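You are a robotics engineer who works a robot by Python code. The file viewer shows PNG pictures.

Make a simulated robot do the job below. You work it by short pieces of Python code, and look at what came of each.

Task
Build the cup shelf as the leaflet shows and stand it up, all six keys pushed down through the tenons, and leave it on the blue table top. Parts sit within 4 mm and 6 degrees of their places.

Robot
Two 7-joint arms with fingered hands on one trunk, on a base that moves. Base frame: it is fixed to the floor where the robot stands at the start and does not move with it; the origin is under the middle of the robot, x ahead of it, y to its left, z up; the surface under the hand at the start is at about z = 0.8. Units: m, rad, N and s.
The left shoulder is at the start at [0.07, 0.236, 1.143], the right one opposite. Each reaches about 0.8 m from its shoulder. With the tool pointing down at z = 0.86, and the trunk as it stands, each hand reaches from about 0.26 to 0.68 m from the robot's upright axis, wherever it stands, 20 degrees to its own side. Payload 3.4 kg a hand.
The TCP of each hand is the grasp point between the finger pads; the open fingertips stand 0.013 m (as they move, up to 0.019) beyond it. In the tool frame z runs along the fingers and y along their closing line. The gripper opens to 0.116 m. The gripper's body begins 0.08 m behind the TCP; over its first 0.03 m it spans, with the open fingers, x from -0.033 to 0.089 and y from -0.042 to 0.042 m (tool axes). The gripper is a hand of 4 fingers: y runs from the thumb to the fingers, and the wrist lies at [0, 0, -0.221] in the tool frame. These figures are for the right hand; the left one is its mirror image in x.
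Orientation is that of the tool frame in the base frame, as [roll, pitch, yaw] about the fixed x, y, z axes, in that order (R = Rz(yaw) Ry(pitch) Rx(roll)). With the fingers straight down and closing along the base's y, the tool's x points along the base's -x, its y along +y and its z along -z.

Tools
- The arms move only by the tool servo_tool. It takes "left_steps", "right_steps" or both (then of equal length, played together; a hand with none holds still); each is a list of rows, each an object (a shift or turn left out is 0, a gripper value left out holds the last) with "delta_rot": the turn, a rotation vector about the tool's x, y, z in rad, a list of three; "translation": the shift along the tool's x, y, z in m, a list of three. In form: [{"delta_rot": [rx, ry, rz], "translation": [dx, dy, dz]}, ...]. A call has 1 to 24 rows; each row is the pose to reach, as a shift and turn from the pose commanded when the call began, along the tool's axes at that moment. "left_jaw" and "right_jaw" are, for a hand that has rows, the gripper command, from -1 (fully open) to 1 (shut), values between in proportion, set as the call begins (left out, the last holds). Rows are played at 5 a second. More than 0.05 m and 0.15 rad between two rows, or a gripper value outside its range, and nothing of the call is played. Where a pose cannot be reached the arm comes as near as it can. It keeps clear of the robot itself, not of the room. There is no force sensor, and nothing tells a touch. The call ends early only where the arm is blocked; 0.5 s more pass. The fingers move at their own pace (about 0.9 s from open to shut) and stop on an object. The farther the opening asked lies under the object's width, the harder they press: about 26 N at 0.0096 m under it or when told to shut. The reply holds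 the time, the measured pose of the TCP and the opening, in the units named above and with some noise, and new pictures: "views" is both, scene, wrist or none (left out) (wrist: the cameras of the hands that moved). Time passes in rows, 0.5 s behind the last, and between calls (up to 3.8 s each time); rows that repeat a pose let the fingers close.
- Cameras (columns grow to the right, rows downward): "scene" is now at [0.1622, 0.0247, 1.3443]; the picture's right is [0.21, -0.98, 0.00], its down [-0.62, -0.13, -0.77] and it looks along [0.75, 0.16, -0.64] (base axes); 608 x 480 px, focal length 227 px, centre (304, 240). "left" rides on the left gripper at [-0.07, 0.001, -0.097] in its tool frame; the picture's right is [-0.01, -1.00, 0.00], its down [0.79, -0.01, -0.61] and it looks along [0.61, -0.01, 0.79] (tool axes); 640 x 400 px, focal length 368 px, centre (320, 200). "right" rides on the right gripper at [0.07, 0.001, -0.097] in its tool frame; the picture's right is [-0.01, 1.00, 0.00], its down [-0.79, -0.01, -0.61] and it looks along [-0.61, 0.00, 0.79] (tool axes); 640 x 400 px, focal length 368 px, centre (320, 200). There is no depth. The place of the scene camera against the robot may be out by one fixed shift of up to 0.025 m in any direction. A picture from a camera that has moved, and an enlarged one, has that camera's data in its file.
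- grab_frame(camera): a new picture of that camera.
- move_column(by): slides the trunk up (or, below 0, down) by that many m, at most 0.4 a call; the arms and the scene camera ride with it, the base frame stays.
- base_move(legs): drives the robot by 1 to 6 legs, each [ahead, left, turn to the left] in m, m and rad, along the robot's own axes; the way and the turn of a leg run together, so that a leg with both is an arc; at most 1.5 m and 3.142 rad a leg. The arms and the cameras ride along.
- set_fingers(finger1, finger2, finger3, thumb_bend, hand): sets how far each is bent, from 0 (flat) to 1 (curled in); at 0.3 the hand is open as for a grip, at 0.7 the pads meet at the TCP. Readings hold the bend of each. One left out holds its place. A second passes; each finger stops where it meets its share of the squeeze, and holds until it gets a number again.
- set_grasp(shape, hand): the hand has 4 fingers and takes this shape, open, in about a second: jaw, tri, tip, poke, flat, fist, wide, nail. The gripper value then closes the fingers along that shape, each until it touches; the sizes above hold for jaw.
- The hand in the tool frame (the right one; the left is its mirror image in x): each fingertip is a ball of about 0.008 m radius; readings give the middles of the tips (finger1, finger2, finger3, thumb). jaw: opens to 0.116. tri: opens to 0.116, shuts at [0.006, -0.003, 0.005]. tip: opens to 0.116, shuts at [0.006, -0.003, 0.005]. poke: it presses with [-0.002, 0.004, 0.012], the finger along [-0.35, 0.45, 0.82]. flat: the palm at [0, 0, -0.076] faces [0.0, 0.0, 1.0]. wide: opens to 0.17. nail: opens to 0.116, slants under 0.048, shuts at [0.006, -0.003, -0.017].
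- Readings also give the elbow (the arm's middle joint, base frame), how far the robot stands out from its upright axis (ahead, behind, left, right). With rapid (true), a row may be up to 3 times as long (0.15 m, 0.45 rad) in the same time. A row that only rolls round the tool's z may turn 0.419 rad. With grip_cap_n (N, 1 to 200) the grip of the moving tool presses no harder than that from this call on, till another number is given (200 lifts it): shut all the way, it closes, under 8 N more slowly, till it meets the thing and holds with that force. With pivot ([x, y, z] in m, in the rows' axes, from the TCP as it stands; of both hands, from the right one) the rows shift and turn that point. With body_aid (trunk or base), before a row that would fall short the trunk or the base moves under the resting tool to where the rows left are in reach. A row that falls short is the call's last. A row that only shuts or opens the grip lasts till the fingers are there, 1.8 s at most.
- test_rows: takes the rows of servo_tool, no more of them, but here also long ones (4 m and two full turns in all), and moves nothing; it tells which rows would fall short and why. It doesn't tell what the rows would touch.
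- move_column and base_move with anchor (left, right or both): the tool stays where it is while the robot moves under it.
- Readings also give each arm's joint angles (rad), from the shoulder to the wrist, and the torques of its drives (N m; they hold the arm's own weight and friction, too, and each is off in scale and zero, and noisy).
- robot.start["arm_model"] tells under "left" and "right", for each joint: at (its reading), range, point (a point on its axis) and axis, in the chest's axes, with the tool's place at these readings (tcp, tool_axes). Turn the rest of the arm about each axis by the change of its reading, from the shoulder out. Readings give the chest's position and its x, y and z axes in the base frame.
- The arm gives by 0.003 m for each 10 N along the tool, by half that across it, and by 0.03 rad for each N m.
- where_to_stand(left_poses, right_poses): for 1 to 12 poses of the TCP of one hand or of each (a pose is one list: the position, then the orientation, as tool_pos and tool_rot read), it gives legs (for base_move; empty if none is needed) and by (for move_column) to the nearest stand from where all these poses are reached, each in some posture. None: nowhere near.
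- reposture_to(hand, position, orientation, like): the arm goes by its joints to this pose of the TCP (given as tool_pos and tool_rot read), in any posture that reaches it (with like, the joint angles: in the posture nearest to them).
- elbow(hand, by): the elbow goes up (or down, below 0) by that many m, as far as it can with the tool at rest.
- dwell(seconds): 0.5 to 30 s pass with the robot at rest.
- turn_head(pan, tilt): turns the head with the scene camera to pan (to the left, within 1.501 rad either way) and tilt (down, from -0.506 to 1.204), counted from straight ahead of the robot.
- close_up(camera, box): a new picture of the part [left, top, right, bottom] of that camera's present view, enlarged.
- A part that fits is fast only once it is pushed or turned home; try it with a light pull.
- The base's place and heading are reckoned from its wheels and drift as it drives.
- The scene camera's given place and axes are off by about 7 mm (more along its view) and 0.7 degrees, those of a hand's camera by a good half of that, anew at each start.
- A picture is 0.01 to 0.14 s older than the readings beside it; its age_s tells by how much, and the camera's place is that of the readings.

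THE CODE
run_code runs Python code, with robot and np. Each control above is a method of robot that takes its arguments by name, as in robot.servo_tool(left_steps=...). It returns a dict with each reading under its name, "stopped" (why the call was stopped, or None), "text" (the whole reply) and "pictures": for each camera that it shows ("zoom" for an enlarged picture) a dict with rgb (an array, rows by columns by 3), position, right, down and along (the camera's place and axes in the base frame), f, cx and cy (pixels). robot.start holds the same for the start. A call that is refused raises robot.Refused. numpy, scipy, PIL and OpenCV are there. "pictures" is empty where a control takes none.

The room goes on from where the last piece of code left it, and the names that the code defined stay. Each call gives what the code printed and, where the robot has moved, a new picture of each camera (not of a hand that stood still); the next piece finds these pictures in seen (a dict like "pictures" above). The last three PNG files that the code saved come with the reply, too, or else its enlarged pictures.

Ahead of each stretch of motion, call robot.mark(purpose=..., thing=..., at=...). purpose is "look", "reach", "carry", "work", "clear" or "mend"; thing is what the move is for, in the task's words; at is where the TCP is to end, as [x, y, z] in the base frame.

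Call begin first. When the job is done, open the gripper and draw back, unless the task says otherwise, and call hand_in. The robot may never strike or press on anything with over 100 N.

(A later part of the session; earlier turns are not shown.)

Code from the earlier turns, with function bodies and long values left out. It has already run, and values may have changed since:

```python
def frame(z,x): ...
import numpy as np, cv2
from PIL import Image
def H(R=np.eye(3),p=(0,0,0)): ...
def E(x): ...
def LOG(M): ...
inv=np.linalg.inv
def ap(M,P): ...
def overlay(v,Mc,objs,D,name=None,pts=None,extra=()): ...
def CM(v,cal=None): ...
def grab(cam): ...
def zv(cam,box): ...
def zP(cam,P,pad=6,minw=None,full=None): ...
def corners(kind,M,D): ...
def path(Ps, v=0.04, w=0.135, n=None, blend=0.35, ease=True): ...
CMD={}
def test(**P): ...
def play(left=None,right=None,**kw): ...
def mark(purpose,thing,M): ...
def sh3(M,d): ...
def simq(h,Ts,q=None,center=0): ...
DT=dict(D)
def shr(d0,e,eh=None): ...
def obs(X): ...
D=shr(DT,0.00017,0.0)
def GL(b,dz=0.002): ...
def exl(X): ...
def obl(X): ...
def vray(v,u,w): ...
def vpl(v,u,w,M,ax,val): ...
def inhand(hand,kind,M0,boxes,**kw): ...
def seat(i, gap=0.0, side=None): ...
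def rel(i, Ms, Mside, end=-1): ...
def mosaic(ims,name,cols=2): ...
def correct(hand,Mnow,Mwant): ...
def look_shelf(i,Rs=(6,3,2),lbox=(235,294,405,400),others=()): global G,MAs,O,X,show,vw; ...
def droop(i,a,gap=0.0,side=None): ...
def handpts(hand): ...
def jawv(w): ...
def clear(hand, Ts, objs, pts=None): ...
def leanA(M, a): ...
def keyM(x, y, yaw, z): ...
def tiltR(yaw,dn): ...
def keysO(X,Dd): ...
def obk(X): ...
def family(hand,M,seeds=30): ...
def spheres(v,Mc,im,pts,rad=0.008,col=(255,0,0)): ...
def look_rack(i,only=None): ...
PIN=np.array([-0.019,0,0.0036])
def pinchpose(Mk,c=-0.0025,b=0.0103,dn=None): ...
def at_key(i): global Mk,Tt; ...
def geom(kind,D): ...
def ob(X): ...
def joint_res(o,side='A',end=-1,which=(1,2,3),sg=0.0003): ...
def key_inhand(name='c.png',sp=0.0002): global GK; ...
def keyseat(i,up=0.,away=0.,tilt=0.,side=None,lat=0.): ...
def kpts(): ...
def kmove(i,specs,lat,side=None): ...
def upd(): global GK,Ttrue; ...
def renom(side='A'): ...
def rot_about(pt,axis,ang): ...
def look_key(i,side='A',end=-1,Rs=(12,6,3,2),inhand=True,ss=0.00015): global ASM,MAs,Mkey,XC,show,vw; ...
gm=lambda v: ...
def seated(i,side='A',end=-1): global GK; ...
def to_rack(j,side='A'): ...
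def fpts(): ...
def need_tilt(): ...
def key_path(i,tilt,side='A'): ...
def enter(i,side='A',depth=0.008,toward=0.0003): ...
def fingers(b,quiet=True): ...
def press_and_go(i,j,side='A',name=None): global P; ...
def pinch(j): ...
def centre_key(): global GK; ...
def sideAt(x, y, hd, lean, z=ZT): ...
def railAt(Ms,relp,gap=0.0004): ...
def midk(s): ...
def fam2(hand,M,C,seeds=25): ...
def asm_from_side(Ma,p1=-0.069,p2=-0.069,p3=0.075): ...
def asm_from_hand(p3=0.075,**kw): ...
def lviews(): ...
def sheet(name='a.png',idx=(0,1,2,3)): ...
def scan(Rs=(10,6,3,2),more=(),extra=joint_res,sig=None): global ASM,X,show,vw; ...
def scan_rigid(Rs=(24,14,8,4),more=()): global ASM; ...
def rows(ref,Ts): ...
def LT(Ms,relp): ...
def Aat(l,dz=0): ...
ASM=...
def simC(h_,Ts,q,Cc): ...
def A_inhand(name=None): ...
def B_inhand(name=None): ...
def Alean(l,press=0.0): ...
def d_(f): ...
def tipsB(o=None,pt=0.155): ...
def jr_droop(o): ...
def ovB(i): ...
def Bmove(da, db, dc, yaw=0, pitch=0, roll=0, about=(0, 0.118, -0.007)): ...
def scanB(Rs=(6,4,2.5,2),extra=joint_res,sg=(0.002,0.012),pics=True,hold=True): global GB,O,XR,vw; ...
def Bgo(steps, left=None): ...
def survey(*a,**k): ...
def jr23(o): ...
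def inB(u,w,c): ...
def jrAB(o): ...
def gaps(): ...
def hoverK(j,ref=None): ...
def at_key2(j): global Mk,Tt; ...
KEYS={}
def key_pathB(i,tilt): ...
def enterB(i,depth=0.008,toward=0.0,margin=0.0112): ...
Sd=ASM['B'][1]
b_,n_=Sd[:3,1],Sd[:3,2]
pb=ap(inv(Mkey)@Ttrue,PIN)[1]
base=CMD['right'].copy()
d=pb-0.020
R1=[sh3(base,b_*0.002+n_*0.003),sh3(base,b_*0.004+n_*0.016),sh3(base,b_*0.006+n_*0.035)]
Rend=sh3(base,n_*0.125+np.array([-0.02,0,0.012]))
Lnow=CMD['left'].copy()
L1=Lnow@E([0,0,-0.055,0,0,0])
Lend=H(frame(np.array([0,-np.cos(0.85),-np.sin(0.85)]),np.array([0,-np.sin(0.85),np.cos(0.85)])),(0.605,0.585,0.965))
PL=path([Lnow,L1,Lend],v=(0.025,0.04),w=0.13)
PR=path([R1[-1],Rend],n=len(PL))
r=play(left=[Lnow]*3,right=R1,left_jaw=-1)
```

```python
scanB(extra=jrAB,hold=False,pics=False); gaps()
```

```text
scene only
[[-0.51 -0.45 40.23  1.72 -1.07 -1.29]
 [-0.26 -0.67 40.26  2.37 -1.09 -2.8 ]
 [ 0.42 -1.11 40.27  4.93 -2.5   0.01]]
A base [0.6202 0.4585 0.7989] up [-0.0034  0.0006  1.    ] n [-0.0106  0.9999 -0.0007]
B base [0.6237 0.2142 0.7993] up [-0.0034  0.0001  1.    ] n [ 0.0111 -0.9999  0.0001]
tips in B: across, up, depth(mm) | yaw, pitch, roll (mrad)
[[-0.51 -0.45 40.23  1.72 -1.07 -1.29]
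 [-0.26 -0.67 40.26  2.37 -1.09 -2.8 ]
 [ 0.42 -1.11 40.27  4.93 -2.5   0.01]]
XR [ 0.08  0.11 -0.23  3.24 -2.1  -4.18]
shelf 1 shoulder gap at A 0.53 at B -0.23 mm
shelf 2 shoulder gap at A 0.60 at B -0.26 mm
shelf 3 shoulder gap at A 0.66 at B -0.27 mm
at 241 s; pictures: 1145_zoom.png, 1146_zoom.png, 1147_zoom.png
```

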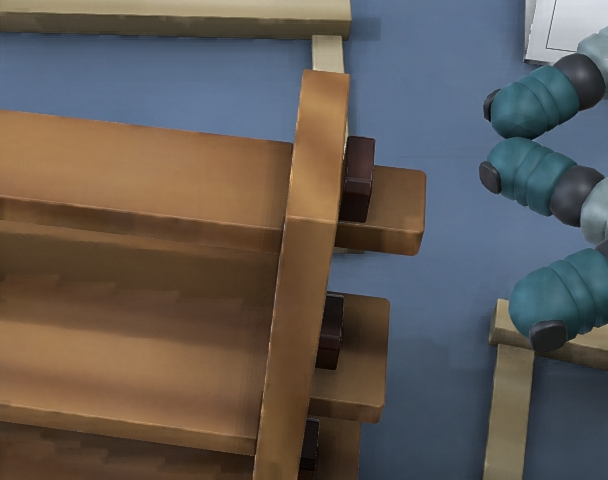

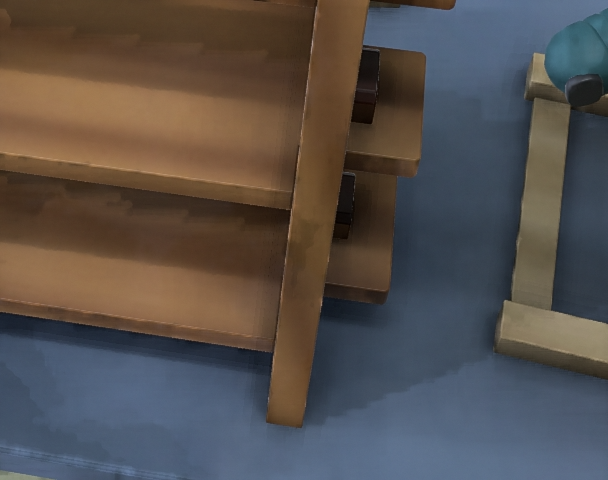

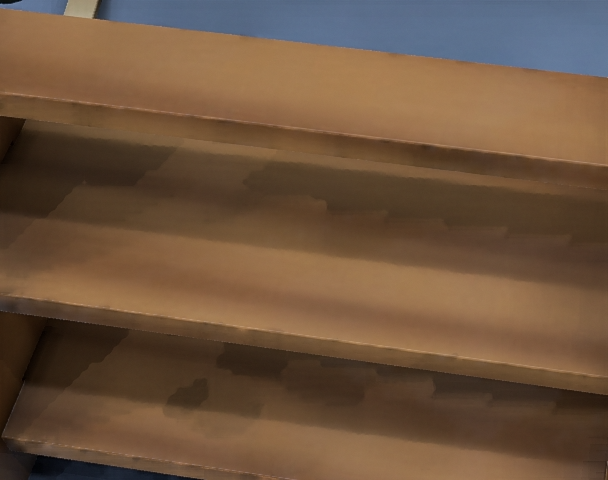

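```python
mark('clear','cup shelf',Lend)
r=play(left=PL,right=PR,right_jaw=-1)
print(r['stopped'],r['right_opening'],r['left_opening'])
```

```text
left pos [0.6065 0.5856 0.9683] err mm [1.52 0.57 3.31] mrad [1.8 1.5 8.9] open 0.1151 q [1.799, 1.574, -1.822, 1.632, -0.853, 1.525, 0.021]
right pos [0.6048 0.0695 1.0622] err mm [0.02 1.72 0.26] mrad [-3.5 -5.1  9. ] open 0.17 q [0.183, 1.127, -0.091, 2.096, -0.759, 1.14, -2.69]
t 243.1 chest [0.1429, 0.2564, 1.1424]
None 0.17 0.1151
at 243 s; pictures: scene, right, left
```

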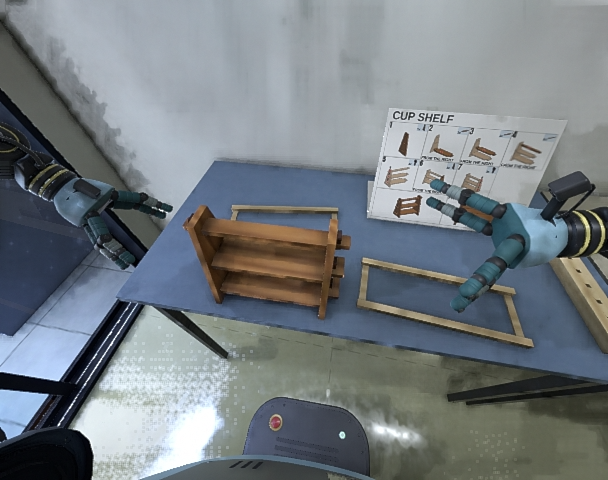

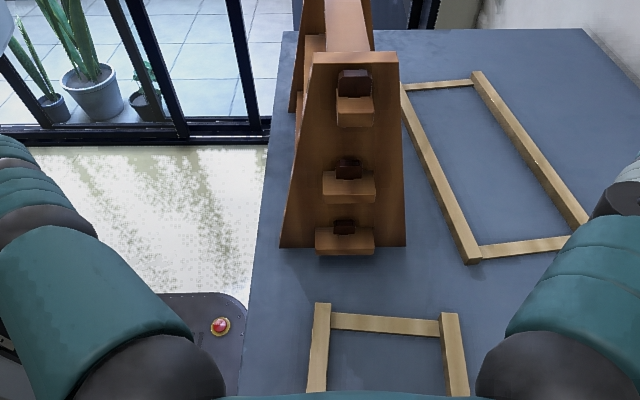

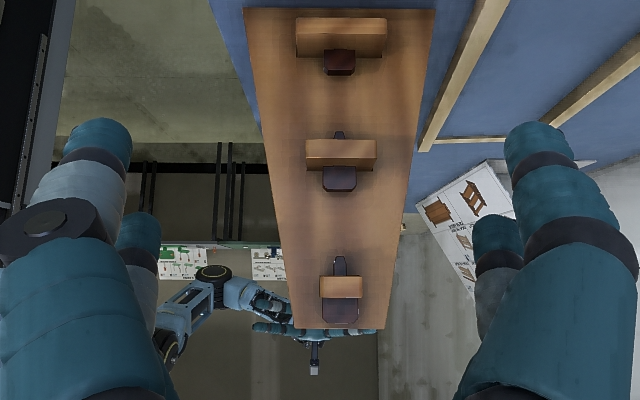

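```python
scanB(extra=jrAB,hold=False,pics=False); gaps()
ims=[]
for cam,sd,end in (('left','A',-1),('right','B',1)):
    v=grab(cam); Sd=ASM[sd][1]
    ks=[keyseat(i,side=Sd)@H(p=(0,-0.0012,-0.0007)) for i in (1,2,3)]
    zs=[zP(cam,np.vstack([corners('key',k_,DT),corners('key',sh3(k_,Sd[:3,2]*0.025),DT)]),pad=14,full=v) for k_ in ks]
    objs={sd:ASM[sd],**{k:ASM[k] for k in ('S1','S2','S3')},**{'k%d'%(i+1):('key',ks[i]) for i in range(3)}}
    sig={k:(0.0002,0.001) for k in objs}; sig.update({'k%d'%i:((0.0005,0.004,0.0005),0.03) for i in (1,2,3)})
    for k in ('S1','S2','S3'): sig[k]=(0.0005,0.002)
    O_,X_,_=survey(objs,[v]+zs,sig=sig,Rs=(14,8,4,2.5),camsig=(0.004,0.01))
    for i in (1,2,3):
        R_=inv(O_['S%d'%i])@O_['k%d'%i]
        print(sd,i,'key head vs hole centre/top of tenon mm',np.round((R_[:3,3]-np.array([0,end*0.134,0.006]))*1e3,2),'tilt deg',round(np.degrees(np.arccos(R_[2,1])),1))
    ims+= [np.clip((z['rgb']/255.)**0.7*255,0,255).astype(np.uint8) for z in zs]
mosaic([ims[2],ims[5],ims[1],ims[4],ims[0],ims[3]],'a.png')
z=zv('scene',(160,170,400,345)); Image.fromarray(z['rgb']).resize((1216,960),Image.BICUBIC).save('b.png')
z=zv('scene',(365,100,570,245)); Image.fromarray(z['rgb']).resize((1216,960),Image.BICUBIC).save('c.png')
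```

```text
scene only
[[-0.56 -0.32 40.27  0.89 -0.08 -0.84]
 [-0.18 -0.76 40.29  2.28 -1.47 -1.55]
 [ 0.33 -0.99 40.28  2.65 -0.29  0.32]]
A base [0.6204 0.4585 0.7988] up [-0.0032  0.0007  1.    ] n [-0.0099  1.     -0.0007]
B base [0.6236 0.2143 0.7993] up [-0.0036 -0.0001  1.    ] n [ 0.0115 -0.9999 -0.    ]
tips in B: across, up, depth(mm) | yaw, pitch, roll (mrad)
[[-0.56 -0.32 40.27  0.89 -0.08 -0.84]
 [-0.18 -0.76 40.29  2.28 -1.47 -1.55]
 [ 0.33 -0.99 40.28  2.65 -0.29  0.32]]
XR [ 0.08  0.11 -0.23  3.24 -2.1  -4.18]
shelf 1 shoulder gap at A 0.58 at B -0.27 mm
shelf 2 shoulder gap at A 0.67 at B -0.29 mm
shelf 3 shoulder gap at A 0.71 at B -0.28 mm
A 1 key head vs hole centre/top of tenon mm [ 0.22 -0.21 -0.  ] tilt deg 2.4
A 2 key head vs hole centre/top of tenon mm [ 0.23 -0.68  0.16] tilt deg 1.5
A 3 key head vs hole centre/top of tenon mm [-0.82  0.93  0.73] tilt deg 6.5
B 1 key head vs hole centre/top of tenon mm [ 0.02 -0.46 -1.23] tilt deg 2.3
B 2 key head vs hole centre/top of tenon mm [-0.5  -0.54 -0.6 ] tilt deg 1.2
B 3 key head vs hole centre/top of tenon mm [-0.21  0.31  0.63] tilt deg 2.2
at 243 s; pictures: a.png, b.png, c.png
```

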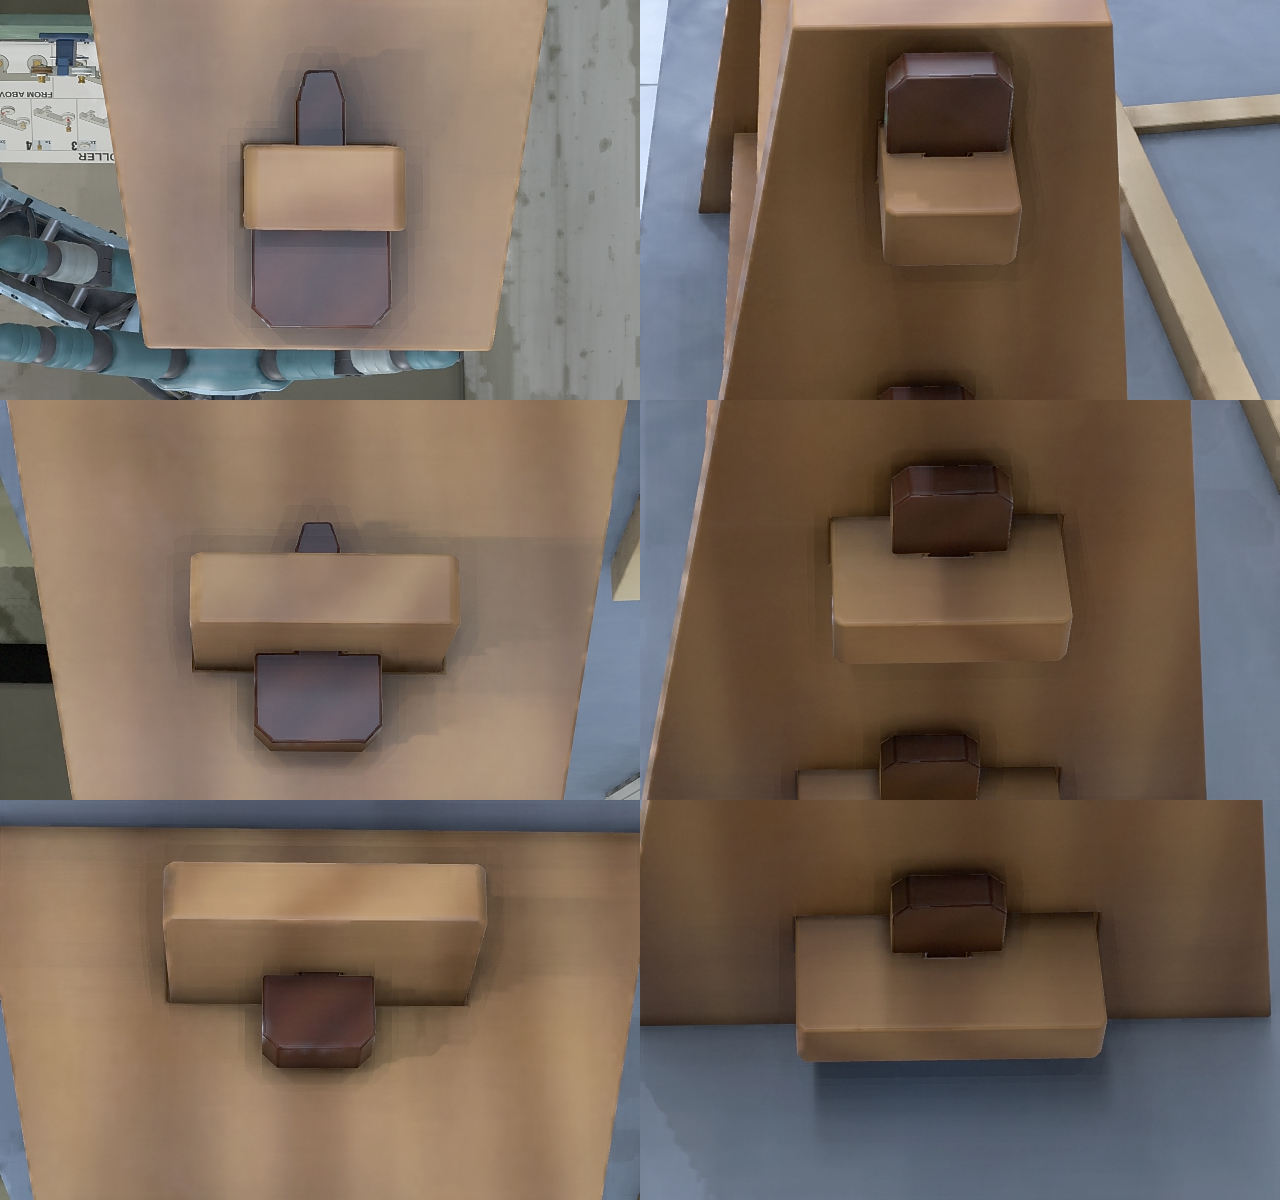

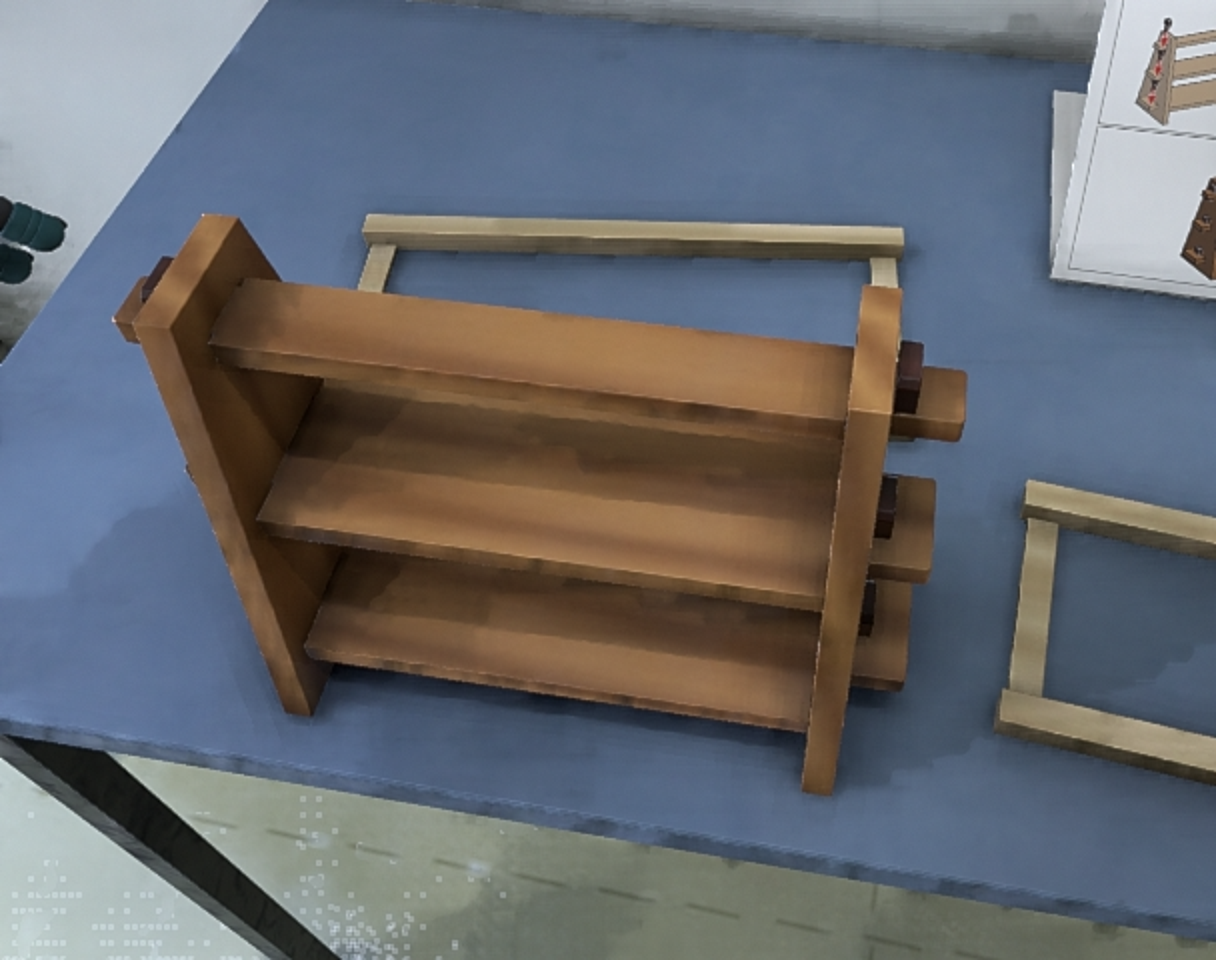

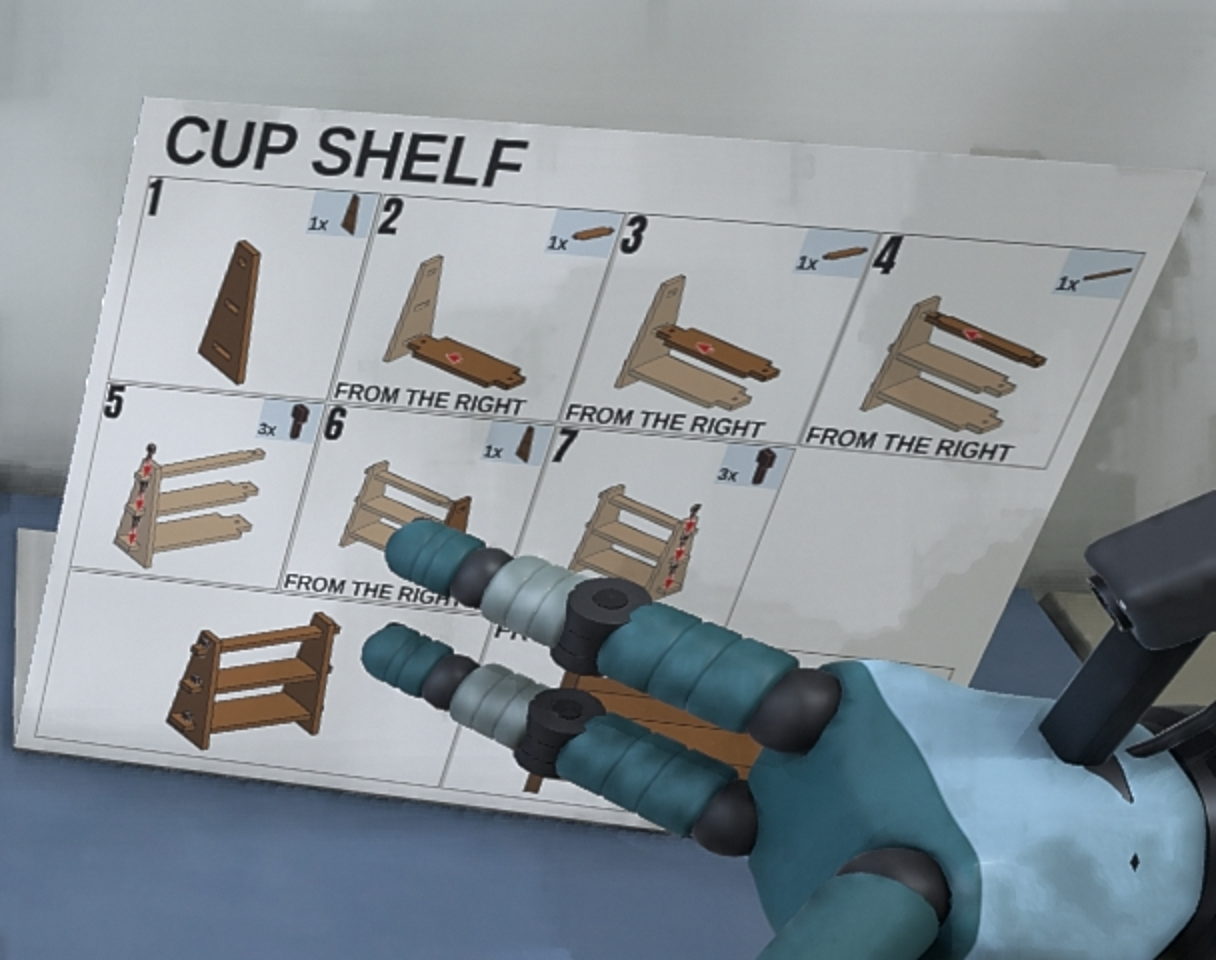

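```python
Sd=ASM['A'][1]
k3_=keyseat(3,side=Sd)@H(p=(0,-0.0012,-0.0007))
v=grab('left'); vf=grab('scene')
zl=zP('left',np.vstack([corners('key',k3_,DT)]),pad=14,full=v); zs_=zP('scene',corners('key',k3_,DT),full=vf)
objs={'A':ASM['A'],'S2':ASM['S2'],'S3':ASM['S3'],'k':('key',k3_)}
sig={'A':(0.0002,0.001),'S2':(0.0005,0.002),'S3':(0.0005,0.002),'k':((0.0005,0.003,0.001),0.1)}
O_,X_,sh_=survey(objs,[v,zl,zs_],sig=sig,Rs=(8,4,2.5,2),camsig=(0.004,0.01))
R_=inv(O_['S3'])@O_['k']
print(np.round((R_[:3,3]-np.array([0,-0.134,0.006]))*1e3,2),'rot deg',np.round(np.degrees(LOG(inv(k3_)@O_['k'])[3:]),1))
im=overlay(zs_,CM(zs_),[(objs[k][0],O_[k]) for k in objs],D)
mosaic([im,np.clip((zs_['rgb']/255.)**0.7*255,0,255).astype(np.uint8)],'a.png')
print('feet X range',[np.round(corners('side',ASM[s][1],DT)[:,0].min(),3) for s in 'AB'],'table edge ~0.525')
```

```text
[-0.44 -1.19  0.11] rot deg [ 3.6  0.2 -0.6]
feet X range [np.float64(0.548), np.float64(0.552)] table edge ~0.525
at 243 s; pictures: a.png
```

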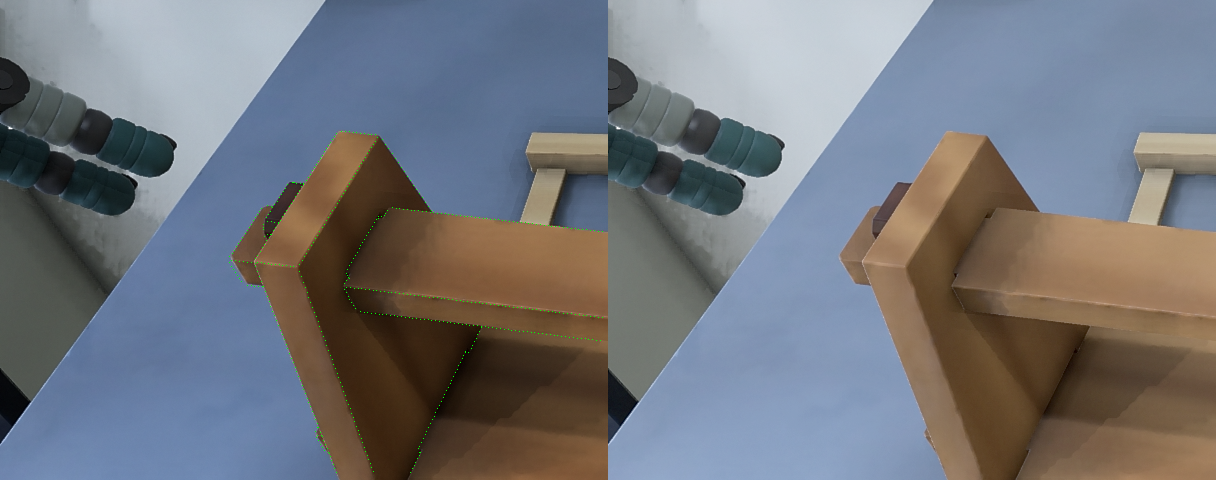

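Request:
hand_in()

```text
Handed in.
```

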